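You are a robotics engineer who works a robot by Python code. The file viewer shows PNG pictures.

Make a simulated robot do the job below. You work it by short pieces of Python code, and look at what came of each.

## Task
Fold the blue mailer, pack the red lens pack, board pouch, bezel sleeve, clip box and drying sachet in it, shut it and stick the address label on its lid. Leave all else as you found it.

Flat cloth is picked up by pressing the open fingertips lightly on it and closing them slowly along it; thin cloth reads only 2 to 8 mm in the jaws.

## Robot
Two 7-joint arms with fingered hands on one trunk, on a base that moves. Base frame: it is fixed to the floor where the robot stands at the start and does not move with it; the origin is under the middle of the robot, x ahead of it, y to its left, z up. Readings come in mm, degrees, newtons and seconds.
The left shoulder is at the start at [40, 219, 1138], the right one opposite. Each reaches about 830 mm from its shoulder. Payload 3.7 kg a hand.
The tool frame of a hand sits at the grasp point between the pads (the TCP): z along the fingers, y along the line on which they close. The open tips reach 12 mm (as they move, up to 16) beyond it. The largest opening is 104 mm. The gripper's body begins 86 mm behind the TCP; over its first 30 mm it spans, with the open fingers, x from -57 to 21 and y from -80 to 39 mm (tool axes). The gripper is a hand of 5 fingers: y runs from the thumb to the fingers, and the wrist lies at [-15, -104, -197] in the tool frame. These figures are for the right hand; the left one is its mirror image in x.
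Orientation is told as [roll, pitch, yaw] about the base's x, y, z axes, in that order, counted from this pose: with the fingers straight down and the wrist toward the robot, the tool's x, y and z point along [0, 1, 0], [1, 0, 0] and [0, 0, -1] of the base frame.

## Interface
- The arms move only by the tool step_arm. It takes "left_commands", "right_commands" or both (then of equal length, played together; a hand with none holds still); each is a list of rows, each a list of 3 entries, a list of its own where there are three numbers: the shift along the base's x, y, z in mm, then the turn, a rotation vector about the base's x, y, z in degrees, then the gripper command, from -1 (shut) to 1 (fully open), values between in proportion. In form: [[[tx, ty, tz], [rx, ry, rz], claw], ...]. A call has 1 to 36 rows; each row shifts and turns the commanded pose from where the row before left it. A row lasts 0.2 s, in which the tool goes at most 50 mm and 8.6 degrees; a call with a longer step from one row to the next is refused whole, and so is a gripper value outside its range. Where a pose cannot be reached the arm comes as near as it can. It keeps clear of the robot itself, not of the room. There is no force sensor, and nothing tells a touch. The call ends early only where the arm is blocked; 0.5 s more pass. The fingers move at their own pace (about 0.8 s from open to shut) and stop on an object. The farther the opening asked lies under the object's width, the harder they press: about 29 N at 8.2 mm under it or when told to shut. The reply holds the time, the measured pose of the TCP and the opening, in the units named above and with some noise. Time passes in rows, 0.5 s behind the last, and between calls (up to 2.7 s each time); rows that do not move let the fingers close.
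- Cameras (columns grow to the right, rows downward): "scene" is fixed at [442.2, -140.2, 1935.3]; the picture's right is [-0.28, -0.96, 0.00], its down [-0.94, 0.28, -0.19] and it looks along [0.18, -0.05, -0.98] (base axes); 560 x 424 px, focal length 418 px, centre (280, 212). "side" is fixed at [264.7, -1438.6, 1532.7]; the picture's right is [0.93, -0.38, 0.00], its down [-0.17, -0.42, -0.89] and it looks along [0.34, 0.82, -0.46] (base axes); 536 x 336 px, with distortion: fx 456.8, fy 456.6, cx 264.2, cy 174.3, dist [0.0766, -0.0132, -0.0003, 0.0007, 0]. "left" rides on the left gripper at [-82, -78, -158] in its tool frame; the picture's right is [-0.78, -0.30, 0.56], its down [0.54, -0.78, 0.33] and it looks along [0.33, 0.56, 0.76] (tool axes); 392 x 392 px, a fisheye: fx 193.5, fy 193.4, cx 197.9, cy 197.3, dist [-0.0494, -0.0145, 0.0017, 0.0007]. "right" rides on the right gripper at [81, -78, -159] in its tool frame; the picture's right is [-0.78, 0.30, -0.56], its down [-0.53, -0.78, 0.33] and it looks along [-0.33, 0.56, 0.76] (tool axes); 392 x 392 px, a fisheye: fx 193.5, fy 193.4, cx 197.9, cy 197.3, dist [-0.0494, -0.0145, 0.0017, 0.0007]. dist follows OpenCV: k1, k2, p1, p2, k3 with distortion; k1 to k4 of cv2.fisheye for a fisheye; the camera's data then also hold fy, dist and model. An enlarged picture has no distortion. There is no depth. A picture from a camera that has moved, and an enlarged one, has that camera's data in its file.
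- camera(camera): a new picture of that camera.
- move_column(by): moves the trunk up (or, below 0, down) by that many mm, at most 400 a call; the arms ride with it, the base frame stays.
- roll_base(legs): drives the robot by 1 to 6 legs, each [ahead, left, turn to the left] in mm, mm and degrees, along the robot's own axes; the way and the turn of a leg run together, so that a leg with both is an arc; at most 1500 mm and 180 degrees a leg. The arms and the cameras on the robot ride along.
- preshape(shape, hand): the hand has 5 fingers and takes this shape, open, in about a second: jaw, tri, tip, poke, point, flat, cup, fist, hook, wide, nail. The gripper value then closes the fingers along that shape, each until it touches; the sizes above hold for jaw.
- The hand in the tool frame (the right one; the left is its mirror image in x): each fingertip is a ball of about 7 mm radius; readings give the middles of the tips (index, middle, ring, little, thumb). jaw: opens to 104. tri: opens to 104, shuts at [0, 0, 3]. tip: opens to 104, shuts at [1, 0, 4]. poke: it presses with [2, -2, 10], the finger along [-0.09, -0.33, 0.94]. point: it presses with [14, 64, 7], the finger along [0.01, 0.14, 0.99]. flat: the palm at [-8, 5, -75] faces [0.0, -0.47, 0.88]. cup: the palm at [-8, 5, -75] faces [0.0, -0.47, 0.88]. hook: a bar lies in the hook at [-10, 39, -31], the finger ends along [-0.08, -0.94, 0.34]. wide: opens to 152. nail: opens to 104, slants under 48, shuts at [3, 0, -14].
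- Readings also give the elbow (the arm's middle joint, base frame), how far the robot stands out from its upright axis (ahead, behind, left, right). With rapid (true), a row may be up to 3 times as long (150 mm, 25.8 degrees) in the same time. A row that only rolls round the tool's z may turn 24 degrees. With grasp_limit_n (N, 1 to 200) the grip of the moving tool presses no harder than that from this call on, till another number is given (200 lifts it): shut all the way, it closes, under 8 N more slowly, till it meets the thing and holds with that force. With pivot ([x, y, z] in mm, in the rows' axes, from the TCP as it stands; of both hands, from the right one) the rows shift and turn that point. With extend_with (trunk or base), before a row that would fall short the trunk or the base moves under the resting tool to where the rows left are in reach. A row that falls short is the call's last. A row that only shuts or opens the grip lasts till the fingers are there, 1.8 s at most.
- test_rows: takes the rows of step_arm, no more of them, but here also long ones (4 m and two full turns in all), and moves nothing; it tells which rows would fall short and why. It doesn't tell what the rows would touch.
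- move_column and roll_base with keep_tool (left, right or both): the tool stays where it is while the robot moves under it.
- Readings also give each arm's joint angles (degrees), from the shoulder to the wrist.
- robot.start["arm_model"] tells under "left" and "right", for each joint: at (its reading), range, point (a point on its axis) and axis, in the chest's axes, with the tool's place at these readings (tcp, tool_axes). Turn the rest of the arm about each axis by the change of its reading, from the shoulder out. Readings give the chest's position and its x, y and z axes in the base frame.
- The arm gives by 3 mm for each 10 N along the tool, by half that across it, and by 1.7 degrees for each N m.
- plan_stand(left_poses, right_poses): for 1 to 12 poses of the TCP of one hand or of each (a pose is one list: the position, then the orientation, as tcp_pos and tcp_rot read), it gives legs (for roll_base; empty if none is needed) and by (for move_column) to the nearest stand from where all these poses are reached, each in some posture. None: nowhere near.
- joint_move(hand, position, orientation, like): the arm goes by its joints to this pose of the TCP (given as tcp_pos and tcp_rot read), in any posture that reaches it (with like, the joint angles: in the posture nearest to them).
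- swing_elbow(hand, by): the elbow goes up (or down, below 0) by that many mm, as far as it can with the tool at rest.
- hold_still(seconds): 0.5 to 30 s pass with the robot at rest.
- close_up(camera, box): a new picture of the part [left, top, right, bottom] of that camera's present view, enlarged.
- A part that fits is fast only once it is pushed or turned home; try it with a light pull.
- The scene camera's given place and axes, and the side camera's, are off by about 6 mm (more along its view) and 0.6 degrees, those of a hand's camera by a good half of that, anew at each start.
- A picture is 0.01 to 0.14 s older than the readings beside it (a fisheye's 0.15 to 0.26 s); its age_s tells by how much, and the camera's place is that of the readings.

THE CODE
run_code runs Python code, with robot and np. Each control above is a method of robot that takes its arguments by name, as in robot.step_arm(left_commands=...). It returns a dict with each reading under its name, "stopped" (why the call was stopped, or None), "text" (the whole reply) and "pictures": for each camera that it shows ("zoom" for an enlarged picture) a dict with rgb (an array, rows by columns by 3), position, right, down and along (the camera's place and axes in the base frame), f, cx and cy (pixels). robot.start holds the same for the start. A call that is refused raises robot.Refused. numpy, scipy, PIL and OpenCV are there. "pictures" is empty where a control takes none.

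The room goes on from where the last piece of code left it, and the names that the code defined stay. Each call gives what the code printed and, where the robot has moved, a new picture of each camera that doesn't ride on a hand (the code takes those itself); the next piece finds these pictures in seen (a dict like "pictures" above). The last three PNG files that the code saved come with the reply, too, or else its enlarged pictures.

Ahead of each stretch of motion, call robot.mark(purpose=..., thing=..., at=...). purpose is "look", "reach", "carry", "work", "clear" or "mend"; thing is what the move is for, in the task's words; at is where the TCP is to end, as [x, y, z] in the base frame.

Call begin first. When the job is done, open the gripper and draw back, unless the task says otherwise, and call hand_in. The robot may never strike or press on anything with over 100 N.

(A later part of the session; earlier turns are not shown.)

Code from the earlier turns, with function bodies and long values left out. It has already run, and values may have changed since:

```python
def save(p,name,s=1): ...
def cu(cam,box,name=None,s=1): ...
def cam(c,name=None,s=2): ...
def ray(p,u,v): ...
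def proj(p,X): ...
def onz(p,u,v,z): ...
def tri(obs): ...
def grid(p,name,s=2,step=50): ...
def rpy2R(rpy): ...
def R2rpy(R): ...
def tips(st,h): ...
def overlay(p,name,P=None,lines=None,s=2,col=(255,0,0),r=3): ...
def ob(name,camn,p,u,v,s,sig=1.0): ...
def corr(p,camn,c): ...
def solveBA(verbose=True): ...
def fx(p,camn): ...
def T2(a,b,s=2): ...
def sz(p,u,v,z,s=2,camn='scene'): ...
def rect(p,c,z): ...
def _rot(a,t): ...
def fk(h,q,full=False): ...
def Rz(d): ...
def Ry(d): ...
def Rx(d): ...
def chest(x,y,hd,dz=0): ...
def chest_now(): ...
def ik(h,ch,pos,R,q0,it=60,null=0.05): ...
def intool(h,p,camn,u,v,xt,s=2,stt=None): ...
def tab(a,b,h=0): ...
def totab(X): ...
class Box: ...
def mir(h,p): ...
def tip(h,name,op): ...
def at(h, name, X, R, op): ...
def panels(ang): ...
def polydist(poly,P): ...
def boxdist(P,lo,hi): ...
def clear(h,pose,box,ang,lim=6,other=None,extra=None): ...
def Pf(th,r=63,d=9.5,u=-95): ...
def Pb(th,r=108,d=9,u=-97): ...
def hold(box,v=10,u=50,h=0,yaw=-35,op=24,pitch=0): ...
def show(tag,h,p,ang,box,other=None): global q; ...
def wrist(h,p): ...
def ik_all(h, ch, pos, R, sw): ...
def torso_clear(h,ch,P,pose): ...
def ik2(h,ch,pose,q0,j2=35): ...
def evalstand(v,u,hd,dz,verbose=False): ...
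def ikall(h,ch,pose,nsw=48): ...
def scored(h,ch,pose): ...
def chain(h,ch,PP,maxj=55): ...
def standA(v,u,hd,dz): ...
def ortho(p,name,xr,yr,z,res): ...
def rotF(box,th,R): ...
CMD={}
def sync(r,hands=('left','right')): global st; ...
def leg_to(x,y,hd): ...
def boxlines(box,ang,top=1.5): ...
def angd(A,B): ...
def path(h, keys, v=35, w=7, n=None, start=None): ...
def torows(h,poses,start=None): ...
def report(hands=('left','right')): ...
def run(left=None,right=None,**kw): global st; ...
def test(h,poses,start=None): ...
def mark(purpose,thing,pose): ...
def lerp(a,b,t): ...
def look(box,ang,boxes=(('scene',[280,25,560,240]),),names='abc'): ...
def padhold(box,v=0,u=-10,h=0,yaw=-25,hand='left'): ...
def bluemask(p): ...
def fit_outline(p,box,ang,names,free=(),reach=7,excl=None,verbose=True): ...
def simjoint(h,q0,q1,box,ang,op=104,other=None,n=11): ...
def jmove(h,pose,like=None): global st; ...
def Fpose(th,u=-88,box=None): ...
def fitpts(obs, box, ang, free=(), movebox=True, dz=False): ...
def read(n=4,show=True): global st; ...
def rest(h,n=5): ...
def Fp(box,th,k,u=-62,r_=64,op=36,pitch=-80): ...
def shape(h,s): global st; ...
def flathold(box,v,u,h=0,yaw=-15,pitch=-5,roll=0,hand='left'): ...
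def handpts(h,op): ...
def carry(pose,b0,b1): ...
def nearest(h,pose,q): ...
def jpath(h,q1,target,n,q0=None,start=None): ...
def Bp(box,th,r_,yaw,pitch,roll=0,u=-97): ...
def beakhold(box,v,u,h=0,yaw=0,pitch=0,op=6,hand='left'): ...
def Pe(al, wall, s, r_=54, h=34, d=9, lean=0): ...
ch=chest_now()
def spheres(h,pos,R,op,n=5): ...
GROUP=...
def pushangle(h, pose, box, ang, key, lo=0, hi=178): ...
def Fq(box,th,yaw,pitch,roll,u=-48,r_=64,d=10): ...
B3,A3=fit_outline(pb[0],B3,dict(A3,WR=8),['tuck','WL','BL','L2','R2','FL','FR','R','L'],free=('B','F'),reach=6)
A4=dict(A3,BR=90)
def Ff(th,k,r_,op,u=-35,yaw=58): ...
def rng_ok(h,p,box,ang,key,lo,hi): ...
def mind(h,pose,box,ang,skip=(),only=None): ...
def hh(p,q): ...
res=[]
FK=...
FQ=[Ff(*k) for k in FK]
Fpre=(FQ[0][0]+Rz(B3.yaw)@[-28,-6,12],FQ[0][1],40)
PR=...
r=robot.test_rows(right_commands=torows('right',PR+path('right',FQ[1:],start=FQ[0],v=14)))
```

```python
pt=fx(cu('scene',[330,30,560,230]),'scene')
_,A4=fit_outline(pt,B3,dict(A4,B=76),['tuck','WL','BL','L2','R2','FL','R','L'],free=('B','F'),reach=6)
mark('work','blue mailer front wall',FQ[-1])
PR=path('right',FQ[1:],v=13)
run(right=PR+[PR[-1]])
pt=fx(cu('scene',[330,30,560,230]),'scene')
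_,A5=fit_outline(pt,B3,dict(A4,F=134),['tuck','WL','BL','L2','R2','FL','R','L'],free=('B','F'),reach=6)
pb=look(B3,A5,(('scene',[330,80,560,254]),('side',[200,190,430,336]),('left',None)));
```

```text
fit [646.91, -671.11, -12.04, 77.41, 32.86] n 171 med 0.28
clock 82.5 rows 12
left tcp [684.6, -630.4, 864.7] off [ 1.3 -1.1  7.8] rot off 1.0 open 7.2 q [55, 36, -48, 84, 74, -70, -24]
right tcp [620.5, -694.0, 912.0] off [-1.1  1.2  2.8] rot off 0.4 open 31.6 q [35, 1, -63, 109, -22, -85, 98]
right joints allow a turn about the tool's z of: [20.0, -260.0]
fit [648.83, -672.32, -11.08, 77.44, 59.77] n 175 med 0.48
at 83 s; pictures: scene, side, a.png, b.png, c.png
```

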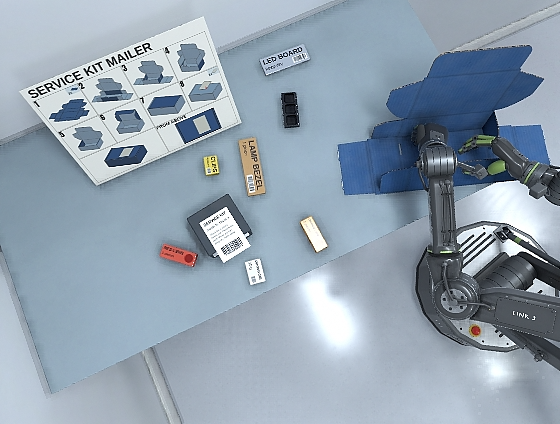

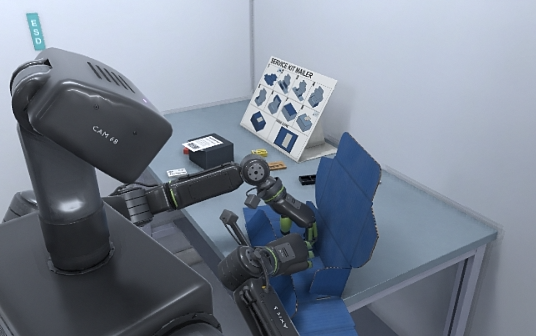

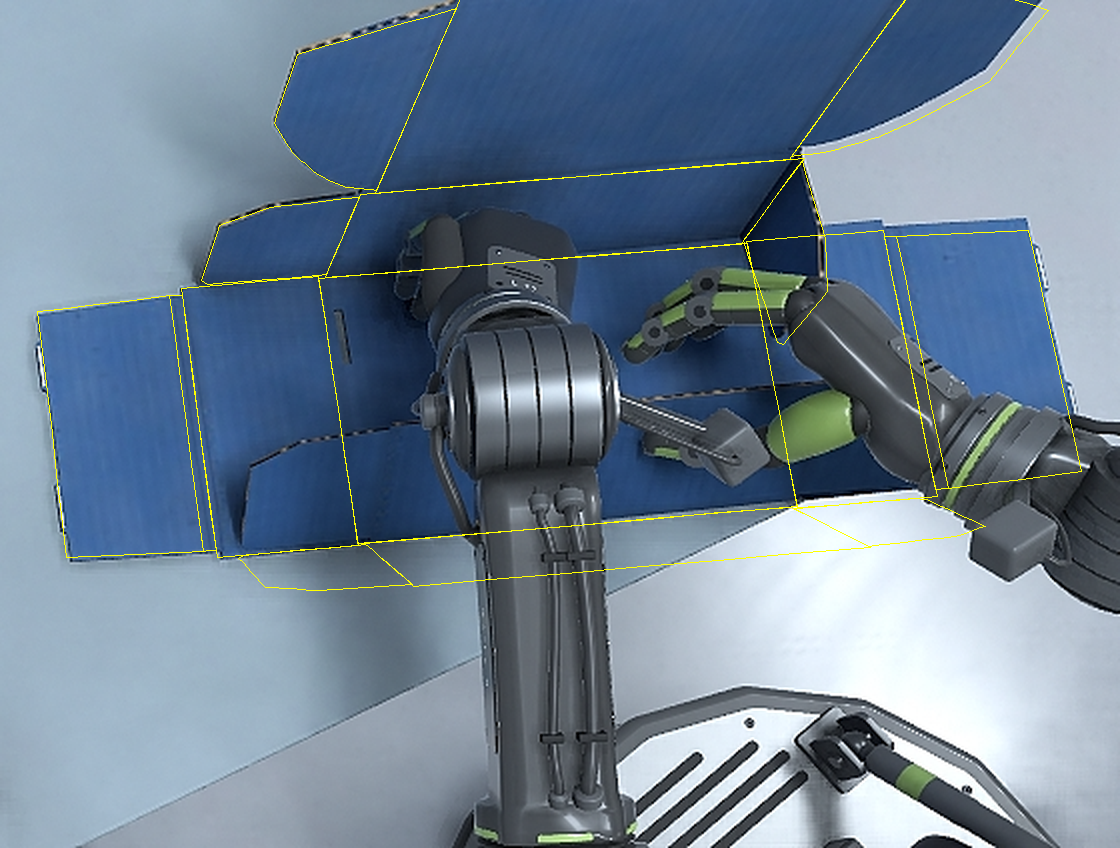

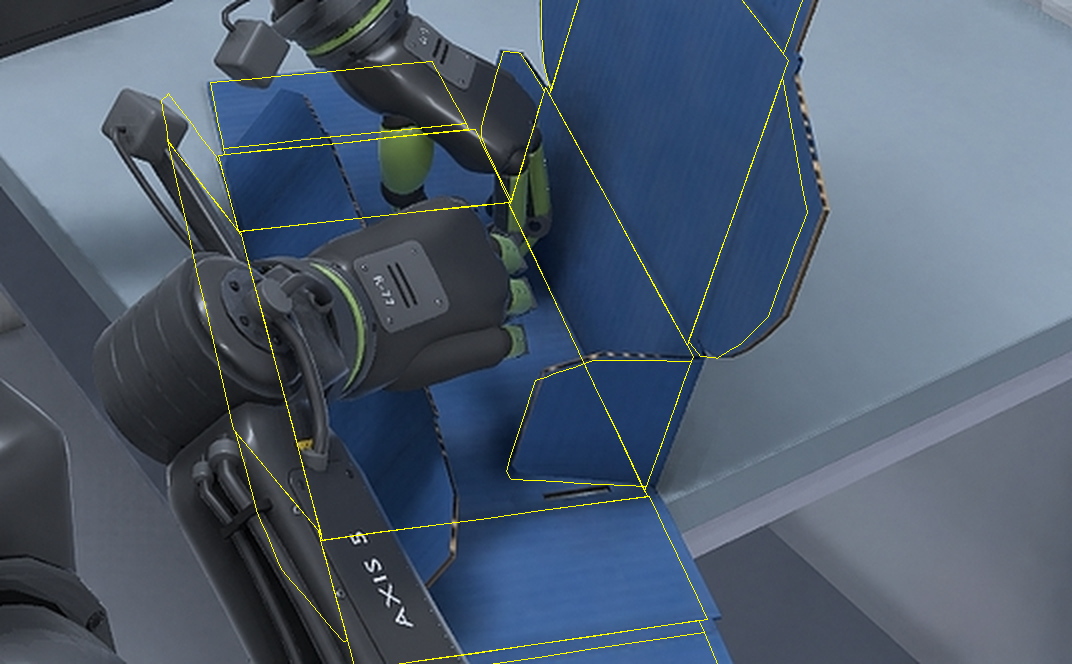

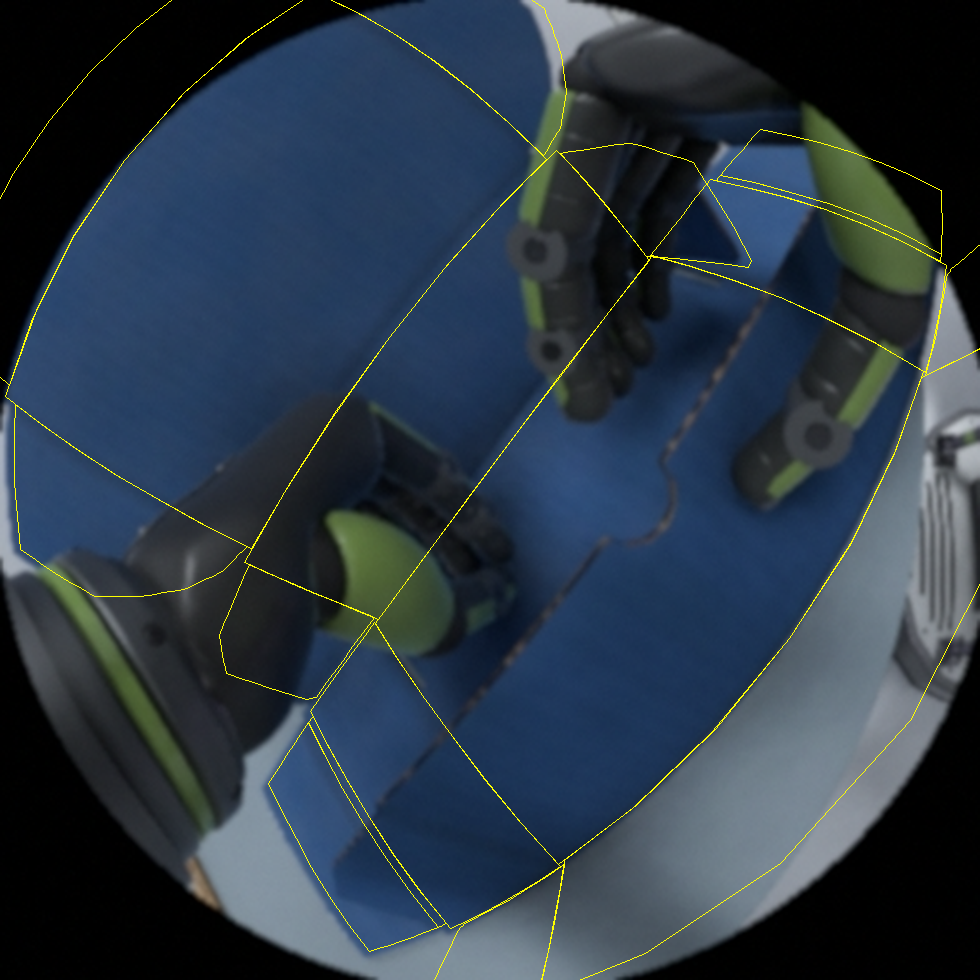

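```python
B4=Box([648.83,-672.32,850.9],-11.08)
_,A5=fitpts([(pb[0],250,466,2,'FL',3),(pb[0],300,441,2,'FL',4),(pb[1],286,90,2,'FL',3),(pb[1],305,98,2,'FL',4),(pb[1],455,555,2,'FR',3),(pb[1],455,505,2,'FR',4)],B4,dict(A4,F=130),('F',),movebox=False)
print(clear('left',CMD['left'],B4,dict(A5,F=140),lim=10))
```

```text
fit [648.8, -672.3, -11.1, 128.5] res [-0.7  0.2 -1.5  0.3 -1.4  0.6  0.4 -0.9 -0.4  1.4  1.4 -3.7 -0.  -0.  -0. ]
['base:middle -5', 'F:thumb 7', 'B:ring 9', 'table:middleN -5', 'frame:middleN -5']
at 83 s; pictures: none, as the robot has not moved
```

```python
B3=B4
Fend=Ff(141,68,62,30,-32,44)
A6=dict(A4,F=91)
EK=[(-12,62,-42,44),(15,68,-40,56),(45,78,-38,66),(75,88,-36,70),(100,96,-36,70),(122,102,-36,70),(139,106,-36,70)]
EF=[at('right','thumb',B4.w(Pe(a,-1,-1,r_=54,h=42,d=9.8,lean=0 if a<100 else 3)),B4.R(y,p),op) for a,y,p,op in EK]
for k,p in zip(EK,EF): print('FR',k[0],B4.l(wrist('right',p)).round(),rng_ok('right',p,B4,A6,'FR',k[0]-6,k[0]+25),mind('right',p,B4,dict(A6,FR=max(k[0],0)),skip=[('FR','thumb')]),round(hh(p,CMD['left'])))
back=[Ff(110,58,64,34,-36,45),Ff(82,52,66,40,-50,47)]
up=(B4.w(-72,-110,74),B4.R(56,-44),42)
PR=path('right',back+[(up,20),(EF[0],20)],start=Fend,v=14)
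print([clear('right',p,B4,A6,other=CMD['left'],lim=2) for p in PR])
test('right',[Fend]+PR+path('right',EF[1:],start=EF[0],v=14))
```

```text
FR -12 [-173. -343.  140.] (-6, 9) (np.float64(0.47234848211734093), 'FR:index') 129
FR 15 [-126. -346.  151.] (14, 39) (np.float64(11.71748210325945), 'F:index') 125
FR 45 [ -67. -336.  160.] (44, 69) (np.float64(25.8766577113059), 'BR:ring') 112
FR 75 [ -18. -310.  167.] (75, 99) (np.float64(32.0422708512549), 'R:thumbN') 90
FR 100 [   7. -284.  167.] (101, 124) (np.float64(28.14581476759288), 'BR:thumb') 70
FR 122 [  20. -259.  167.] (124, 146) (np.float64(21.185702178527993), 'F:index') 53
FR 139 [  23. -241.  167.] (142, 163) (np.float64(10.858074421876474), 'F:index') 39
[[], ['F:thumb 1'], ['F:thumb -7'], ['F:thumb -7'], [], [], [], [], [], [], ['F:thumb -1'], ['F:thumb -3', 'FR:thumb -3'], ['FR:thumb -2'], ['F:index 0'], ['F:indexN 0', 'FR:index 0']]
every row is in reach
right fingertips at the last pose, as now bent (base frame): [[586.0, -695.0, 929.0], [603.0, -694.0, 929.0], [620.0, -694.0, 932.0], [634.0, -699.0, 943.0], [595.0, -733.0, 900.0]]
at 83 s; pictures: scene, side
```

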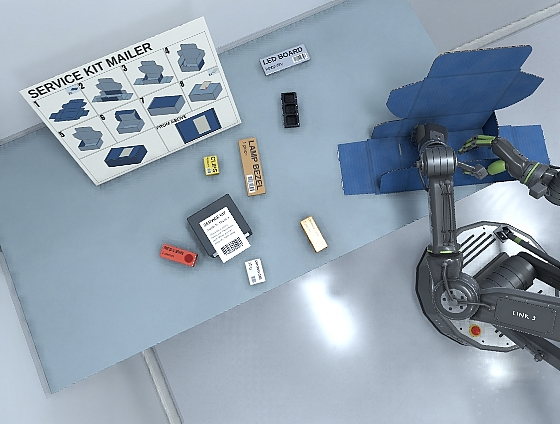

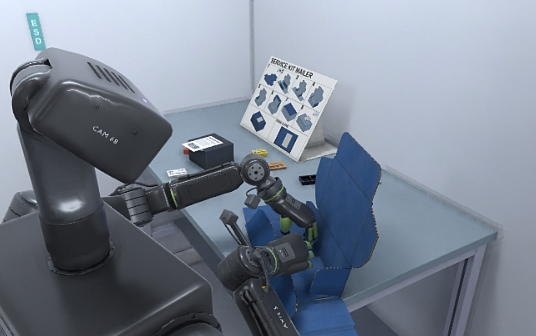

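```python
EK=[(-14,66,-40,68),(15,70,-39,68),(45,78,-38,68),(75,88,-36,70),(100,96,-36,70),(122,102,-36,70),(139,106,-36,70)]
EF=[at('right','thumb',B4.w(Pe(a,-1,-1,r_=54,h=42,d=9.8,lean=0 if a<100 else 3)),B4.R(y,p),op) for a,y,p,op in EK]
up=at('right','thumb',B4.w(-101,-112,56),B4.R(58,-43),58)
PR=path('right',back+[(up,20),(EF[0],20)],start=Fend,v=14)
print([clear('right',p,B4,A6,other=CMD['left'],lim=2) for p in PR])
mark('work','blue mailer front wall',Fend)
run(right=path('right',[Fend],v=5)+[Fend])
pt=fx(cu('scene',[330,80,560,254]),'scene'); save(pt,'c.png',2)
mark('reach','blue mailer front right ear',EF[0])
run(right=PR)
pb=look(B4,A6,(('scene',[330,80,560,254]),('side',[200,190,430,336])));
```

```text
[[], ['F:thumb 0'], ['F:thumb -8'], ['F:thumb -6'], [], [], [], [], [], [], [], [], [], [], []]
clock 84.3 rows 4
left tcp [684.7, -630.4, 864.9] off [ 1.4 -1.1  8. ] rot off 1.2 open 7.2 q [55, 36, -48, 84, 74, -70, -24]
right tcp [627.8, -698.8, 905.6] off [-2.2  1.   2.7] rot off 0.7 open 27.9 q [35, 2, -60, 110, -17, -83, 97]
right joints allow a turn about the tool's z of: [30.0, -290.0]
clock 87.8 rows 15
left tcp [684.9, -630.6, 864.9] off [ 1.6 -1.3  8. ] rot off 0.8 open 7.1 q [55, 36, -48, 84, 74, -70, -24]
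right tcp [535.0, -795.7, 920.2] off [-1.  -1.7 -0.9] rot off 0.2 open 67.4 q [46, 29, -86, 139, -22, -74, 69]
right joints allow a turn about the tool's z of: [70.0, -150.0]
at 88 s; pictures: scene, side, c.png, a.png, b.png
```

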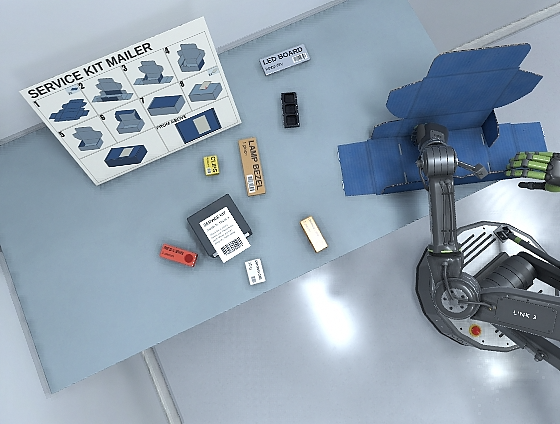

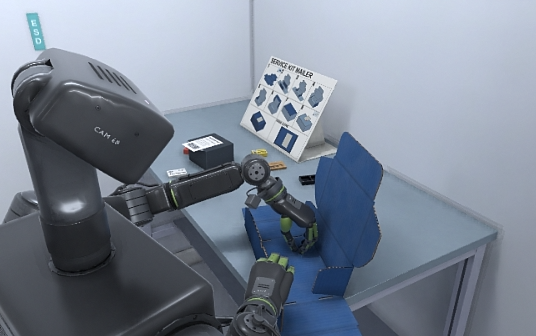

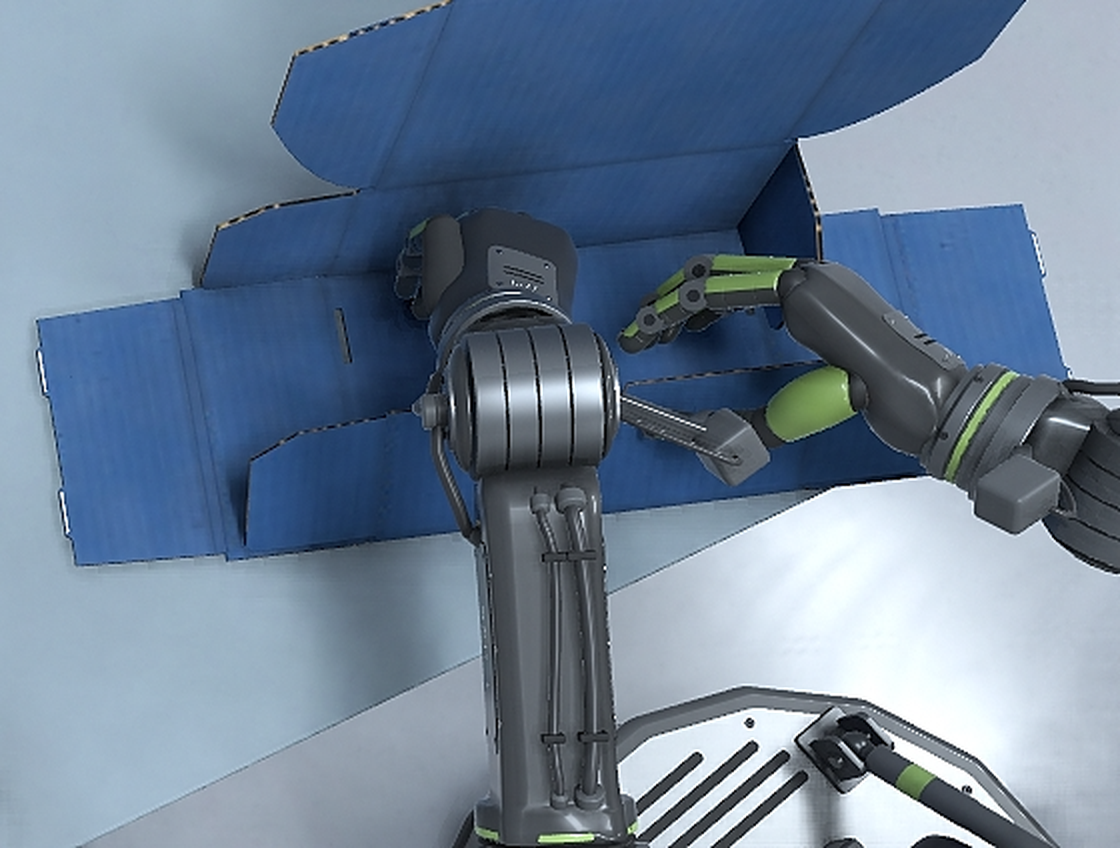

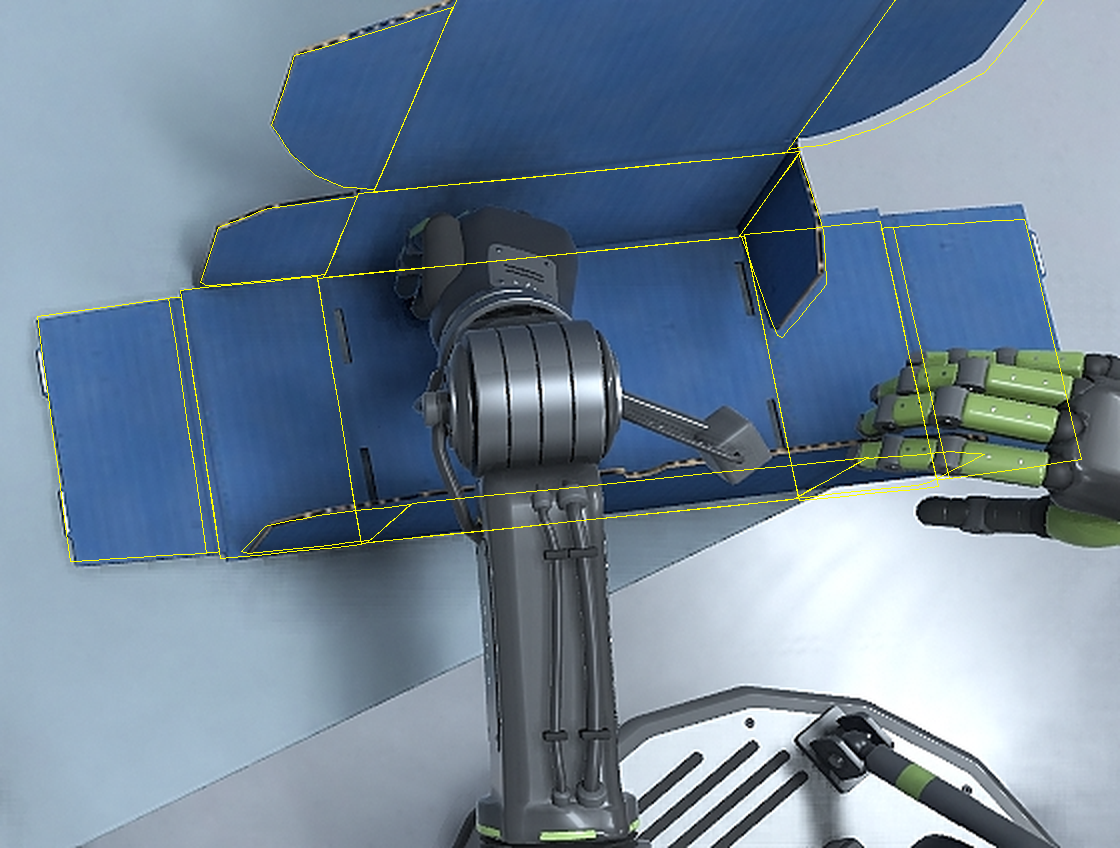

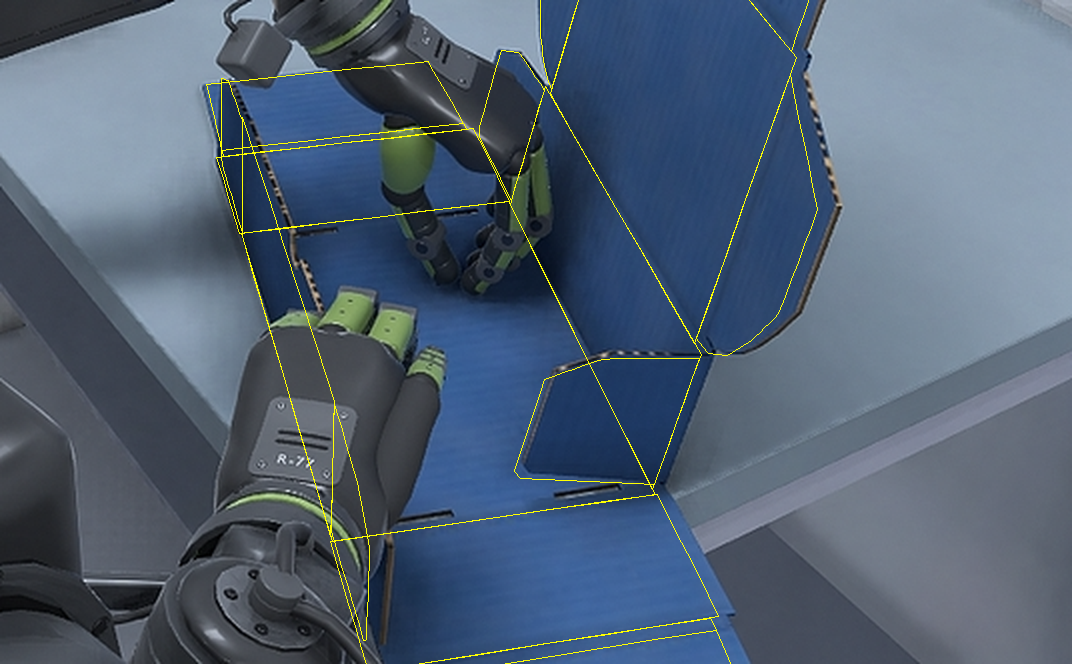

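```python
B5,_=fit_outline(pb[0],B4,A6,['WL','BL','L2','R2','R','L'],reach=8)
_,A6=fitpts([(pb[0],268,523,2,'FL',3),(pb[0],318,513,2,'FL',4),(pb[1],226,79,2,'FL',3)],B5,A6,('F',),movebox=False)
EF=[at('right','thumb',B5.w(Pe(a,-1,-1,r_=54,h=42,d=9.8,lean=-2 if a<100 else 2)),B5.R(y,p),op) for a,y,p,op in EK]
PR=path('right',EF[1:],v=14)
mark('work','blue mailer front right ear',EF[-1])
c=CMD['left']
run(right=PR+[PR[-1]],left=[(c[0]+[0,0,-2.5],c[1],c[2])])
pb=look(B5,dict(A6,FR=140,F=88),(('scene',[400,100,560,220]),('side',[230,220,410,336]),('left',None)));
```

```text
fit [651.39, -673.69, -9.9] n 116 med 0.5
fit [651.4, -673.7, -9.9, 93.7] res [ 0.6  0.1  2.2 -1.8 -0.8  0.7  0.   0.  -0. ]
clock 91.4 rows 12
left tcp [685.0, -630.7, 865.0] off [ 1.7 -1.4 10.6] rot off 0.7 open 7.2 q [55, 36, -48, 84, 74, -70, -25]
right tcp [598.0, -716.7, 919.4] off [ 0.2  1.2 -0.1] rot off 0.3 open 67.3 q [84, 30, -105, 104, 21, -2, 59]
left joints allow a turn about the tool's z of: [80.0, -70.0]
right joints allow a turn about the tool's z of: [170.0, -230.0]
at 91 s; pictures: scene, side, a.png, b.png, c.png
```

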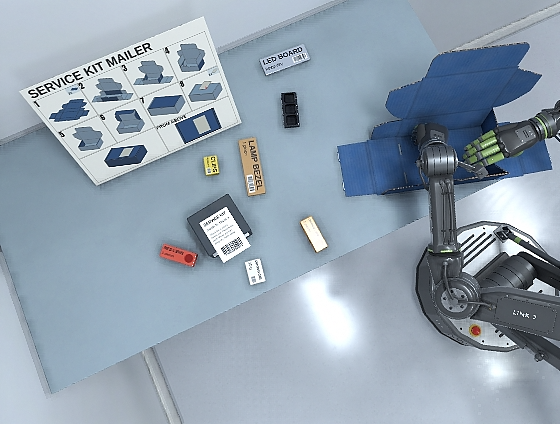

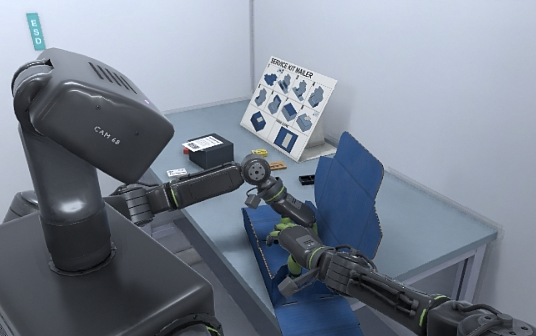

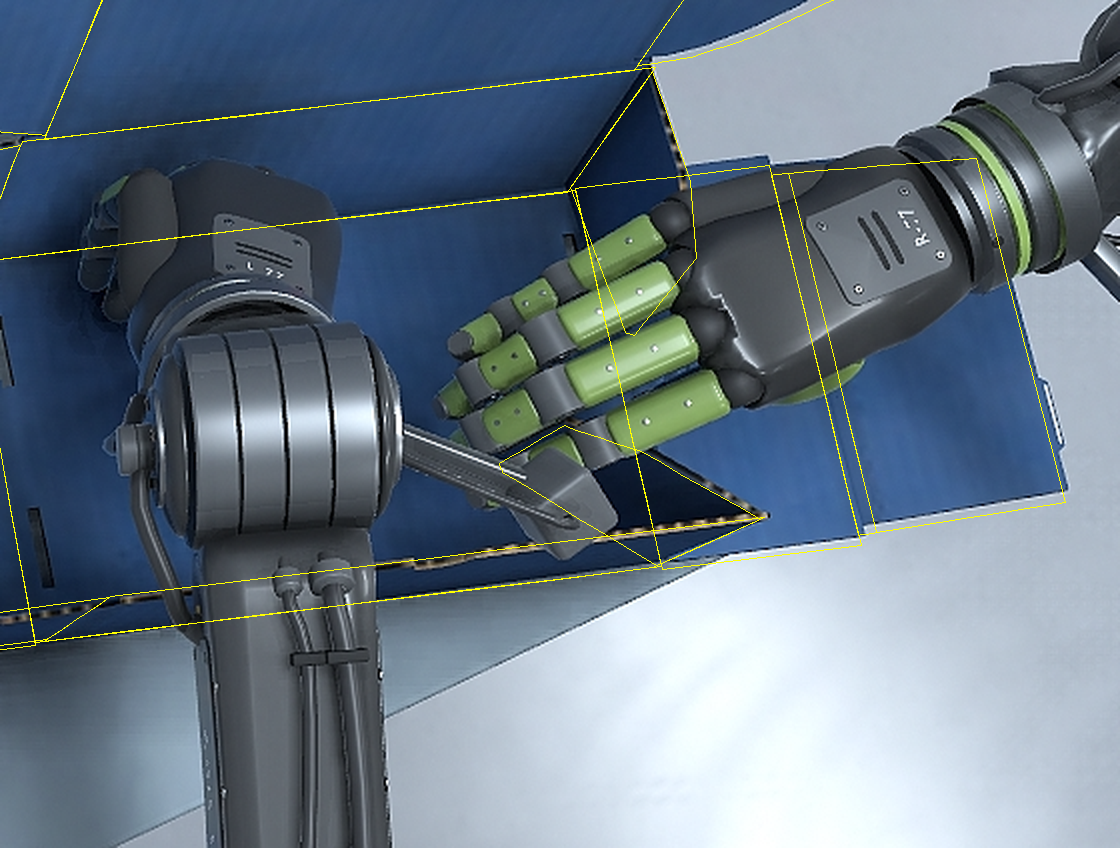

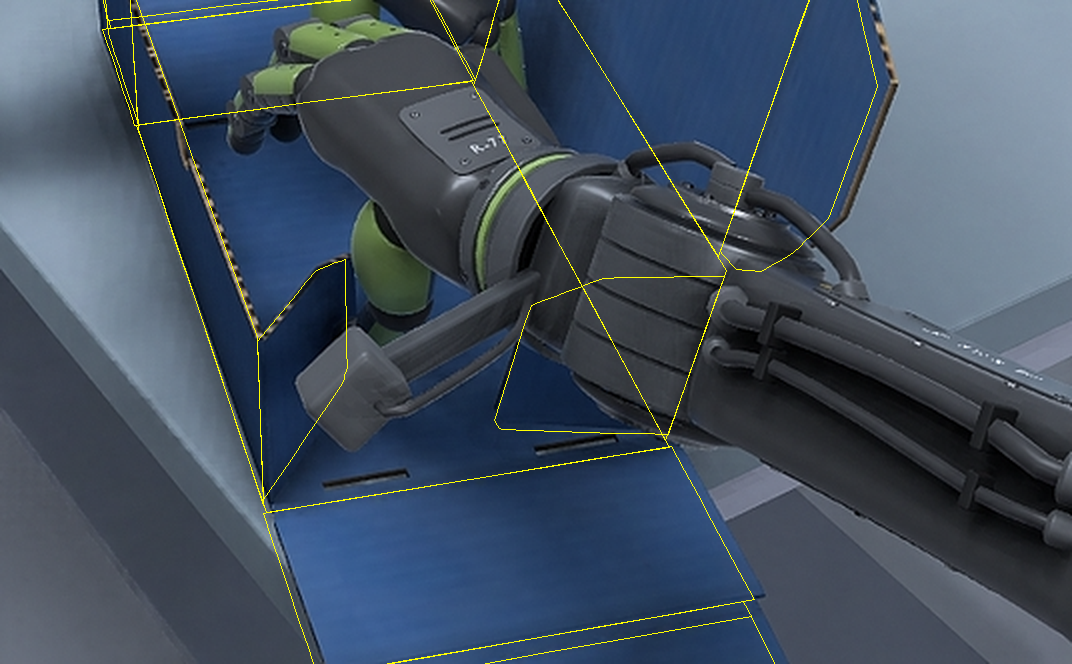

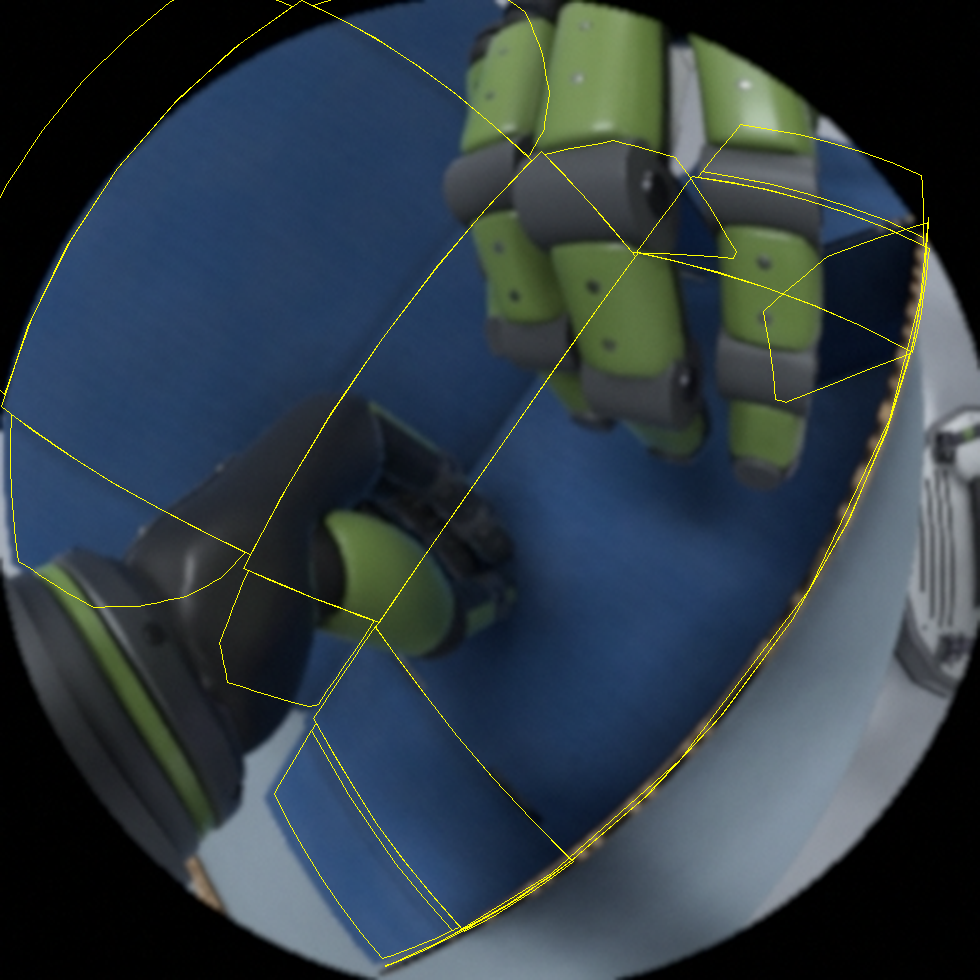

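```python
from scipy.optimize import brentq
A7=dict(A6,F=88,FR=91,BR=91)
def sdist(h,pose,box,ang,pn,names,side):
    # signed distance of those hand parts from the panel's outer face (side=+1), where they lie over the panel
    N,P,r_=spheres(h,*pose); sel=np.zeros(len(N),bool)
    for n in names: sel|=np.char.startswith(N,n)
    Pl=box.l(P[sel]); poly=panels(ang)[pn]; n=outn(ang,pn)
    d=polydist(poly,Pl)+1.5; s=(Pl-poly[0])@n; inside=np.abs(d-np.abs(s))<1e-6
    return (np.where(inside,s,d)-1.5-r_[sel]).min()
def outn(ang,pn):
    poly=panels(ang)[pn]; n=np.cross(poly[1]-poly[0],poly[2]-poly[1]); n/=np.linalg.norm(n)
    p0=panels({})[pn]; n0=np.cross(p0[1]-p0[0],p0[2]-p0[1]); return -n*np.sign(n0[2])
FING=('index','middle','ring','little')
def flappose(h,box,base,th,s_,pitch,op,v0=3,yaw=90,solve_op=False,gap=0.):
    S='R' if h=='right' else 'L'; sg=1 if h=='right' else -1
    ang=dict(base,**{S:th[0],S+'1':th[1],S+'2':th[2]}); poly=panels(ang)[S+'2']; n=outn(ang,S+'2')
    a=(poly[0]+poly[1])/2; e=(poly[2]+poly[3])/2-a; e/=np.linalg.norm(e); R=box.R(sg*yaw,pitch)
    def mk(op):
        f=lambda d: at(h,'middle',box.w(a+e*s_+n*d+[v0,0,0]),R,op)
        d=brentq(lambda d:sdist(h,f(d),box,ang,S+'2',FING,1),2,45,xtol=0.05); return f(d)
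    if solve_op: op=brentq(lambda o:sdist(h,mk(o),box,ang,S,('thumb',),1)-gap,op-14,min(op+22,104),xtol=0.1)
    return mk(op),ang
RK=[((0,0,0),56,-78,90,0),((20,9,8),56,-70,90,0),((45,14,13),56,-58,90,0),((70,16,15),55,-45,86,0),((90,18,16),54,-34,80,0),((90,33,28),54,-27,76,0),((90,48,42),53,-17,60,1),((90,64,55),51,-6,55,1),((90,78,67),50,0,40,1),((90,88,78),49,1,22,1),((90,93,87),48,1,12,1)]
RQ=[]
for th,s_,pt_,op,so in RK:
    p,ang=flappose('right',B5,A7,th,s_,pt_,op,solve_op=so); RQ.append(p)
    print(th,B5.l(p[0]).round(),round(p[2]),'tips',B5.l(p[0]+np.array([tip('right',n,p[2]) for n in('middle','thumb')])@p[1].T).round().tolist(),clear('right',p,B5,ang,other=CMD['left'],lim=3))
print(chain('right',chest_now(),RQ)[0])
```

```text
(0, 0, 0) [  -8. -278.  -73.] 90 tips [[3.0, -263.0, -23.0], [-8.0, -286.0, -124.0]] ['R2:middle 0']
(20, 9, 8) [  -8. -275.    6.] 90 tips [[3.0, -253.0, 53.0], [-8.0, -290.0, -44.0]] ['R2:middle 0']
(45, 14, 13) [  -8. -239.   68.] 90 tips [[3.0, -209.0, 109.0], [-8.0, -265.0, 23.0]] ['R2:indexN 0']
(70, 16, 15) [  -8. -188.  103.] 86 tips [[3.0, -150.0, 135.0], [-8.0, -222.0, 66.0]] ['R2:middleN 0']
(90, 18, 16) [  -8. -140.  112.] 80 tips [[3.0, -99.0, 134.0], [-8.0, -178.0, 84.0]] ['R2:middleN -0']
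(90, 33, 28) [  -8. -118.  102.] 76 tips [[3.0, -76.0, 118.0], [-8.0, -157.0, 79.0]] ['R2:middleN -0']
(90, 48, 42) [ -8. -98.  85.] 56 tips [[3.0, -64.0, 91.0], [-8.0, -132.0, 72.0]] ['R:thumb 0', 'R1:thumb 1', 'R2:middleN -0']
(90, 64, 55) [ -8. -99.  63.] 51 tips [[3.0, -67.0, 63.0], [-8.0, -131.0, 57.0]] ['R:thumb -0', 'R1:thumb 0', 'R2:middle -0']
(90, 78, 67) [  -8. -106.   46.] 40 tips [[3.0, -79.0, 42.0], [-8.0, -133.0, 43.0]] ['R:thumb 0', 'R1:thumb 0', 'R2:middle -0']
(90, 88, 78) [  -8. -113.   36.] 22 tips [[3.0, -95.0, 31.0], [-8.0, -131.0, 33.0]] ['R:thumb -0', 'R1:thumb 1', 'R2:middle -0']
(90, 93, 87) [  -8. -118.   32.] 10 tips [[3.0, -106.0, 28.0], [-8.0, -132.0, 30.0]] ['FR:index 2', 'R:thumb 0', 'R2:middle 0']
14.58864000012083
at 91 s; pictures: none, as the robot has not moved
```

```python
def fpose(box,X,yaw,pitch,op,n='middle',h='right'): return at(h,n,box.w(X),box.R(yaw,pitch),op)
e1=at('right','thumb',B5.w(Pe(105,-1,-1,r_=56,h=44,d=11)),B5.R(100,-37),70)
e2=at('right','thumb',B5.w(Pe(76,-1,-1,r_=58,h=46,d=12)),B5.R(96,-40),70)
k3=fpose(B5,[0,-215,75],92,-62,72); k4=fpose(B5,[3,-302,12],90,-75,80); k5=fpose(B5,[3,-300,-24],90,-78,88)
R00=(RQ[0][0]+[0,0,-4],RQ[0][1],90)
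PR=path('right',[(e1,22),(e2,22),k3,k4,(k5,24),(R00,16)],v=38)
for p in PR: print(B5.l(p[0]).round(),clear('right',p,B5,A7,other=CMD['left'],lim=5))
PQ=path('right',RQ[1:],start=R00,v=18)
test('right',PR); test('right',PR[::2]+PQ)
```

```text
[-31. -69.  70.] ['FR:thumb -11']
[-25. -88.  72.] ['FR:thumb -7']
[ -27. -109.   75.] []
[ -24. -137.   72.] []
[ -19. -173.   64.] []
[ -14. -211.   51.] ['R2:thumbN 4']
[ -10. -244.   37.] ['R2:thumb -9']
[  -8. -279.   15.] []
[  -8. -309.  -12.] []
[  -8. -318.  -38.] []
[  -8. -316.  -65.] []
[  -8. -312.  -74.] []
[  -8. -298.  -76.] []
[  -8. -278.  -77.] ['R2:middle 4']
every row is in reach
right fingertips at the last pose, as now bent (base frame): [[592.0, -932.0, 814.0], [609.0, -935.0, 814.0], [624.0, -941.0, 814.0], [638.0, -957.0, 818.0], [594.0, -952.0, 731.0]]
every row is in reach
right fingertips at the last pose, as now bent (base frame): [[625.0, -746.0, 878.0], [641.0, -749.0, 878.0], [657.0, -752.0, 882.0], [673.0, -754.0, 895.0], [615.0, -831.0, 881.0]]
at 91 s; pictures: scene, side
```

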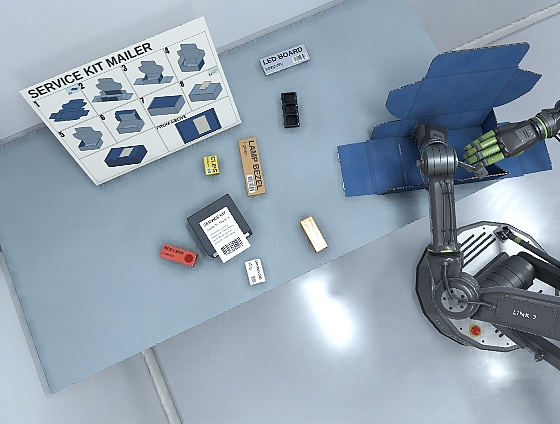

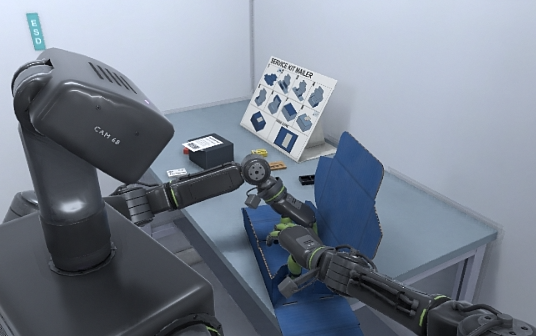

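```python
k3=fpose(B5,[0,-240,92],92,-62,72); k4=fpose(B5,[3,-304,14],90,-75,80)
PR=path('right',[(e1,22),(e2,22),k3,k4,(k5,24),(R00,16)],v=38)
print([clear('right',p,B5,A7,other=CMD['left'],lim=5) for p in PR])
mark('reach','blue mailer right side wall',R00)
run(right=PR)
pb=look(B5,A7,(('scene',[400,90,560,210]),('side',[230,220,410,336]),('left',None)));
```

```text
[['FR:thumb -12'], ['FR:thumb -6'], [], [], [], [], [], [], [], [], [], [], [], ['R2:middle 4']]
clock 95.5 rows 14
left tcp [684.8, -630.8, 865.0] off [ 1.5 -1.5 10.6] rot off 0.8 open 7.1 q [55, 36, -48, 83, 74, -70, -25]
right tcp [597.7, -945.1, 774.6] off [1.9 0.7 0.8] rot off 0.2 open 91.8 q [-3, 37, -37, 82, 0, 63, 30]
right joints allow a turn about the tool's z of: [120.0, -200.0]
at 95 s; pictures: scene, side, a.png, b.png, c.png
```

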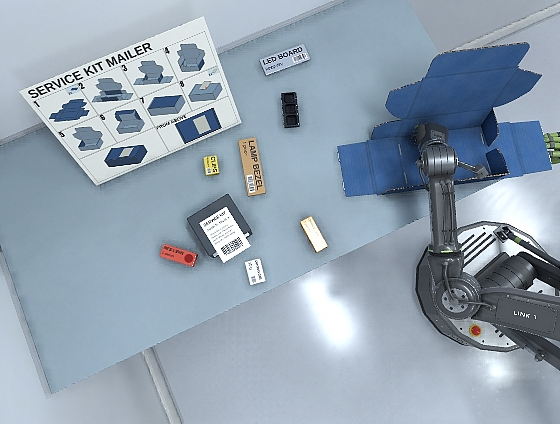

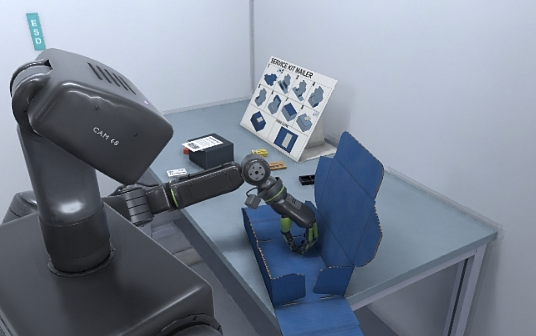

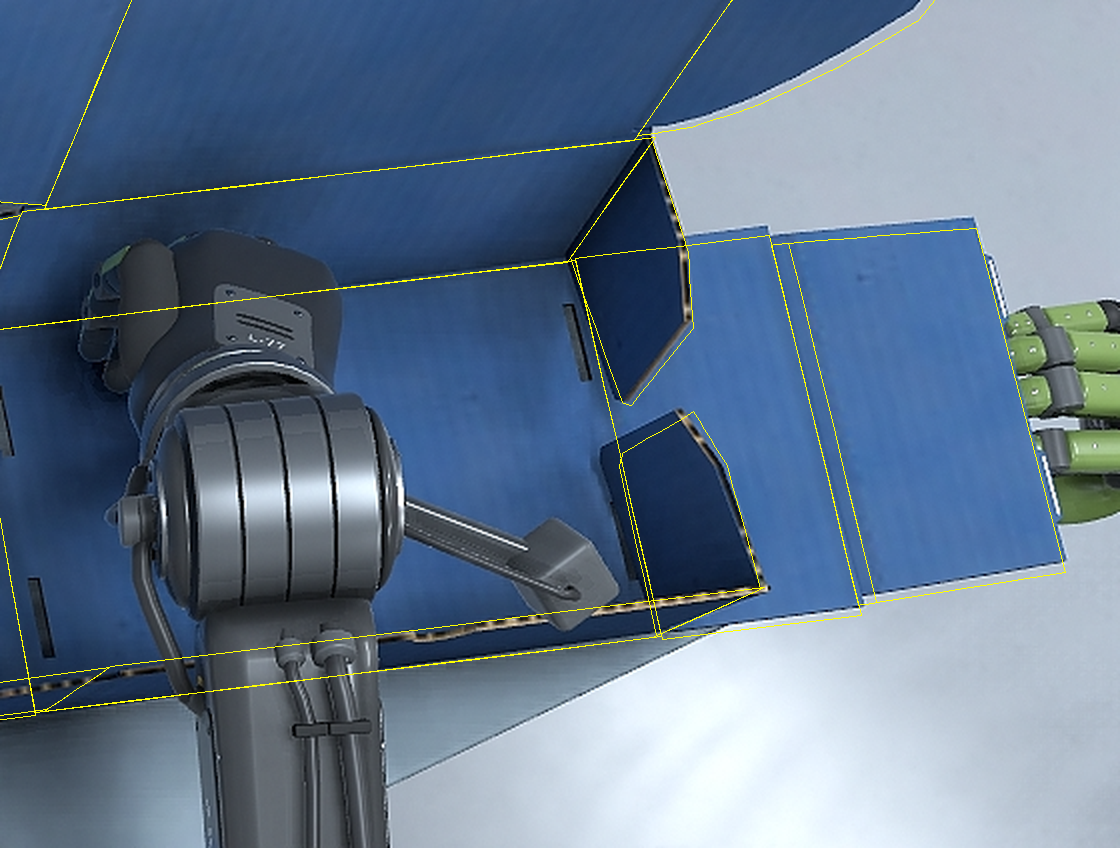

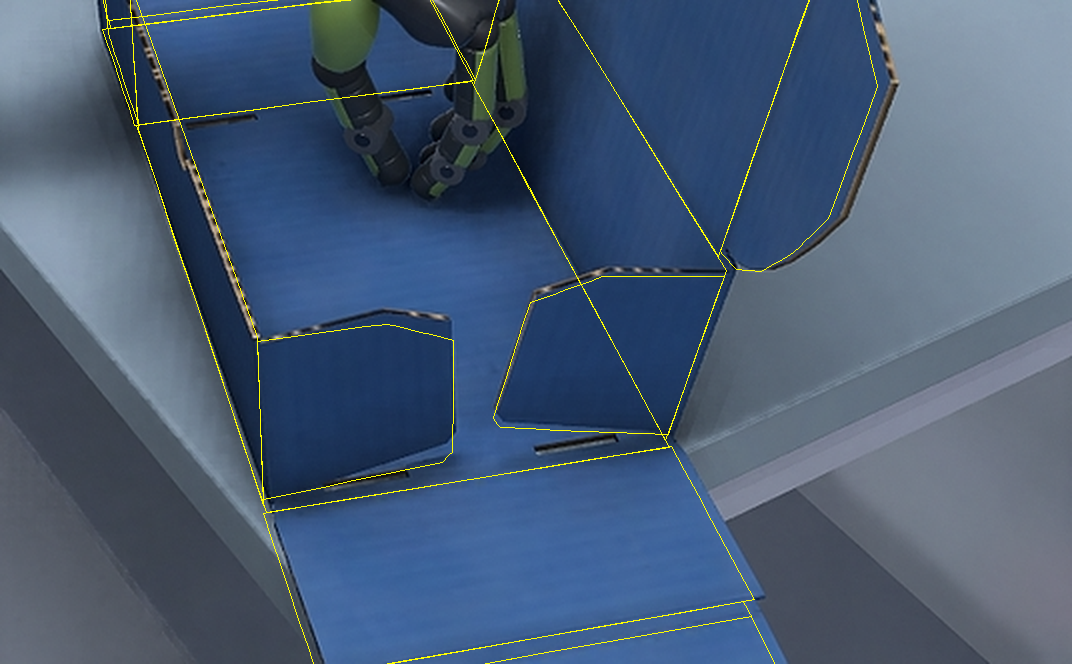

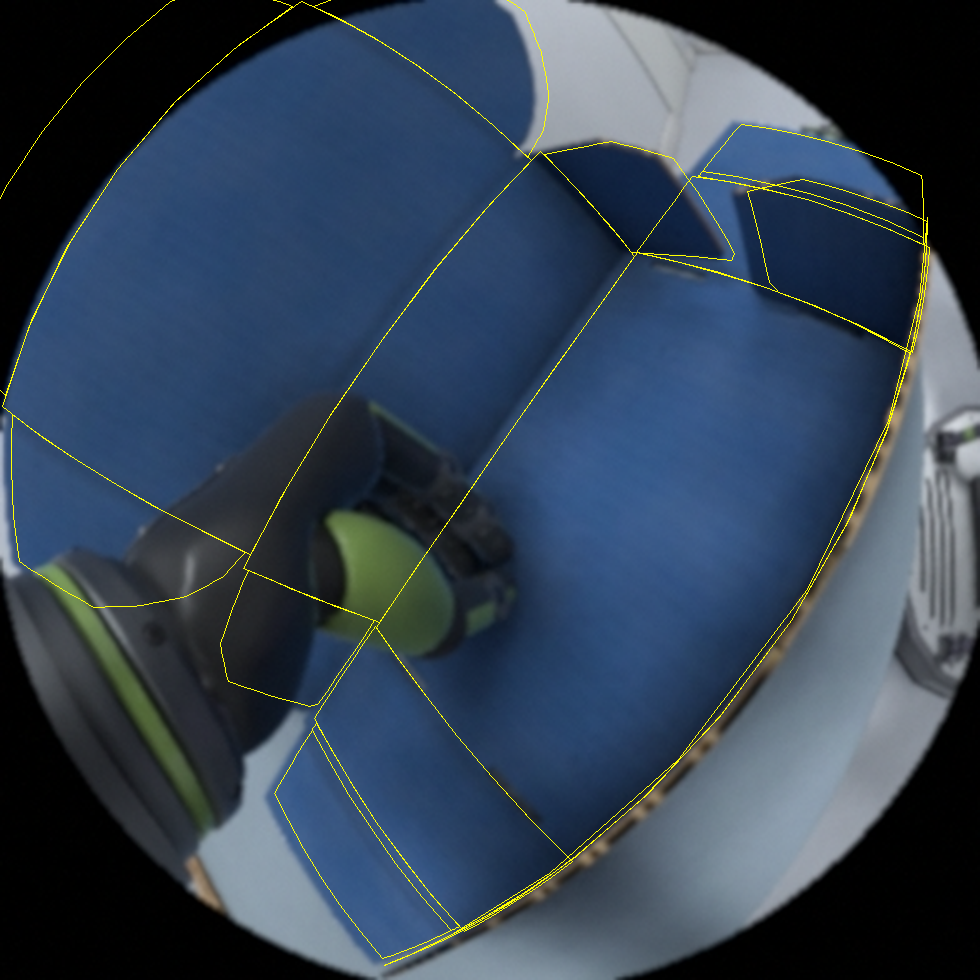

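```python
pt=fx(cu('scene',[330,80,560,220]),'scene')
B5,_=fit_outline(pt,B5,A7,['L2','R2','R','L'],reach=6)
A7.update(F=86,FR=97)
RQ=[flappose('right',B5,A7,th,s_,pt_,op,solve_op=so)[0] for th,s_,pt_,op,so in RK]
mark('work','blue mailer right side wall',RQ[-1])
run(right=path('right',RQ[1:6],v=18))
pb=look(B5,dict(A7,R=90,R1=33,R2=28),(('scene',[400,90,560,210]),('side',[230,200,410,336]),('left',None)));
```

```text
fit [652.33, -673.91, -9.25] n 95 med 0.49
clock 99.3 rows 17
left tcp [684.9, -630.8, 865.0] off [ 1.6 -1.5 10.6] rot off 0.7 open 7.1 q [55, 36, -48, 84, 74, -70, -25]
right tcp [627.0, -789.1, 951.5] off [ 1.5 -0.1 -0.9] rot off 0.2 open 74.0 q [90, 42, -101, 120, 39, -24, 51]
right joints allow a turn about the tool's z of: [140.0, -200.0]
at 99 s; pictures: scene, side, a.png, b.png, c.png
```

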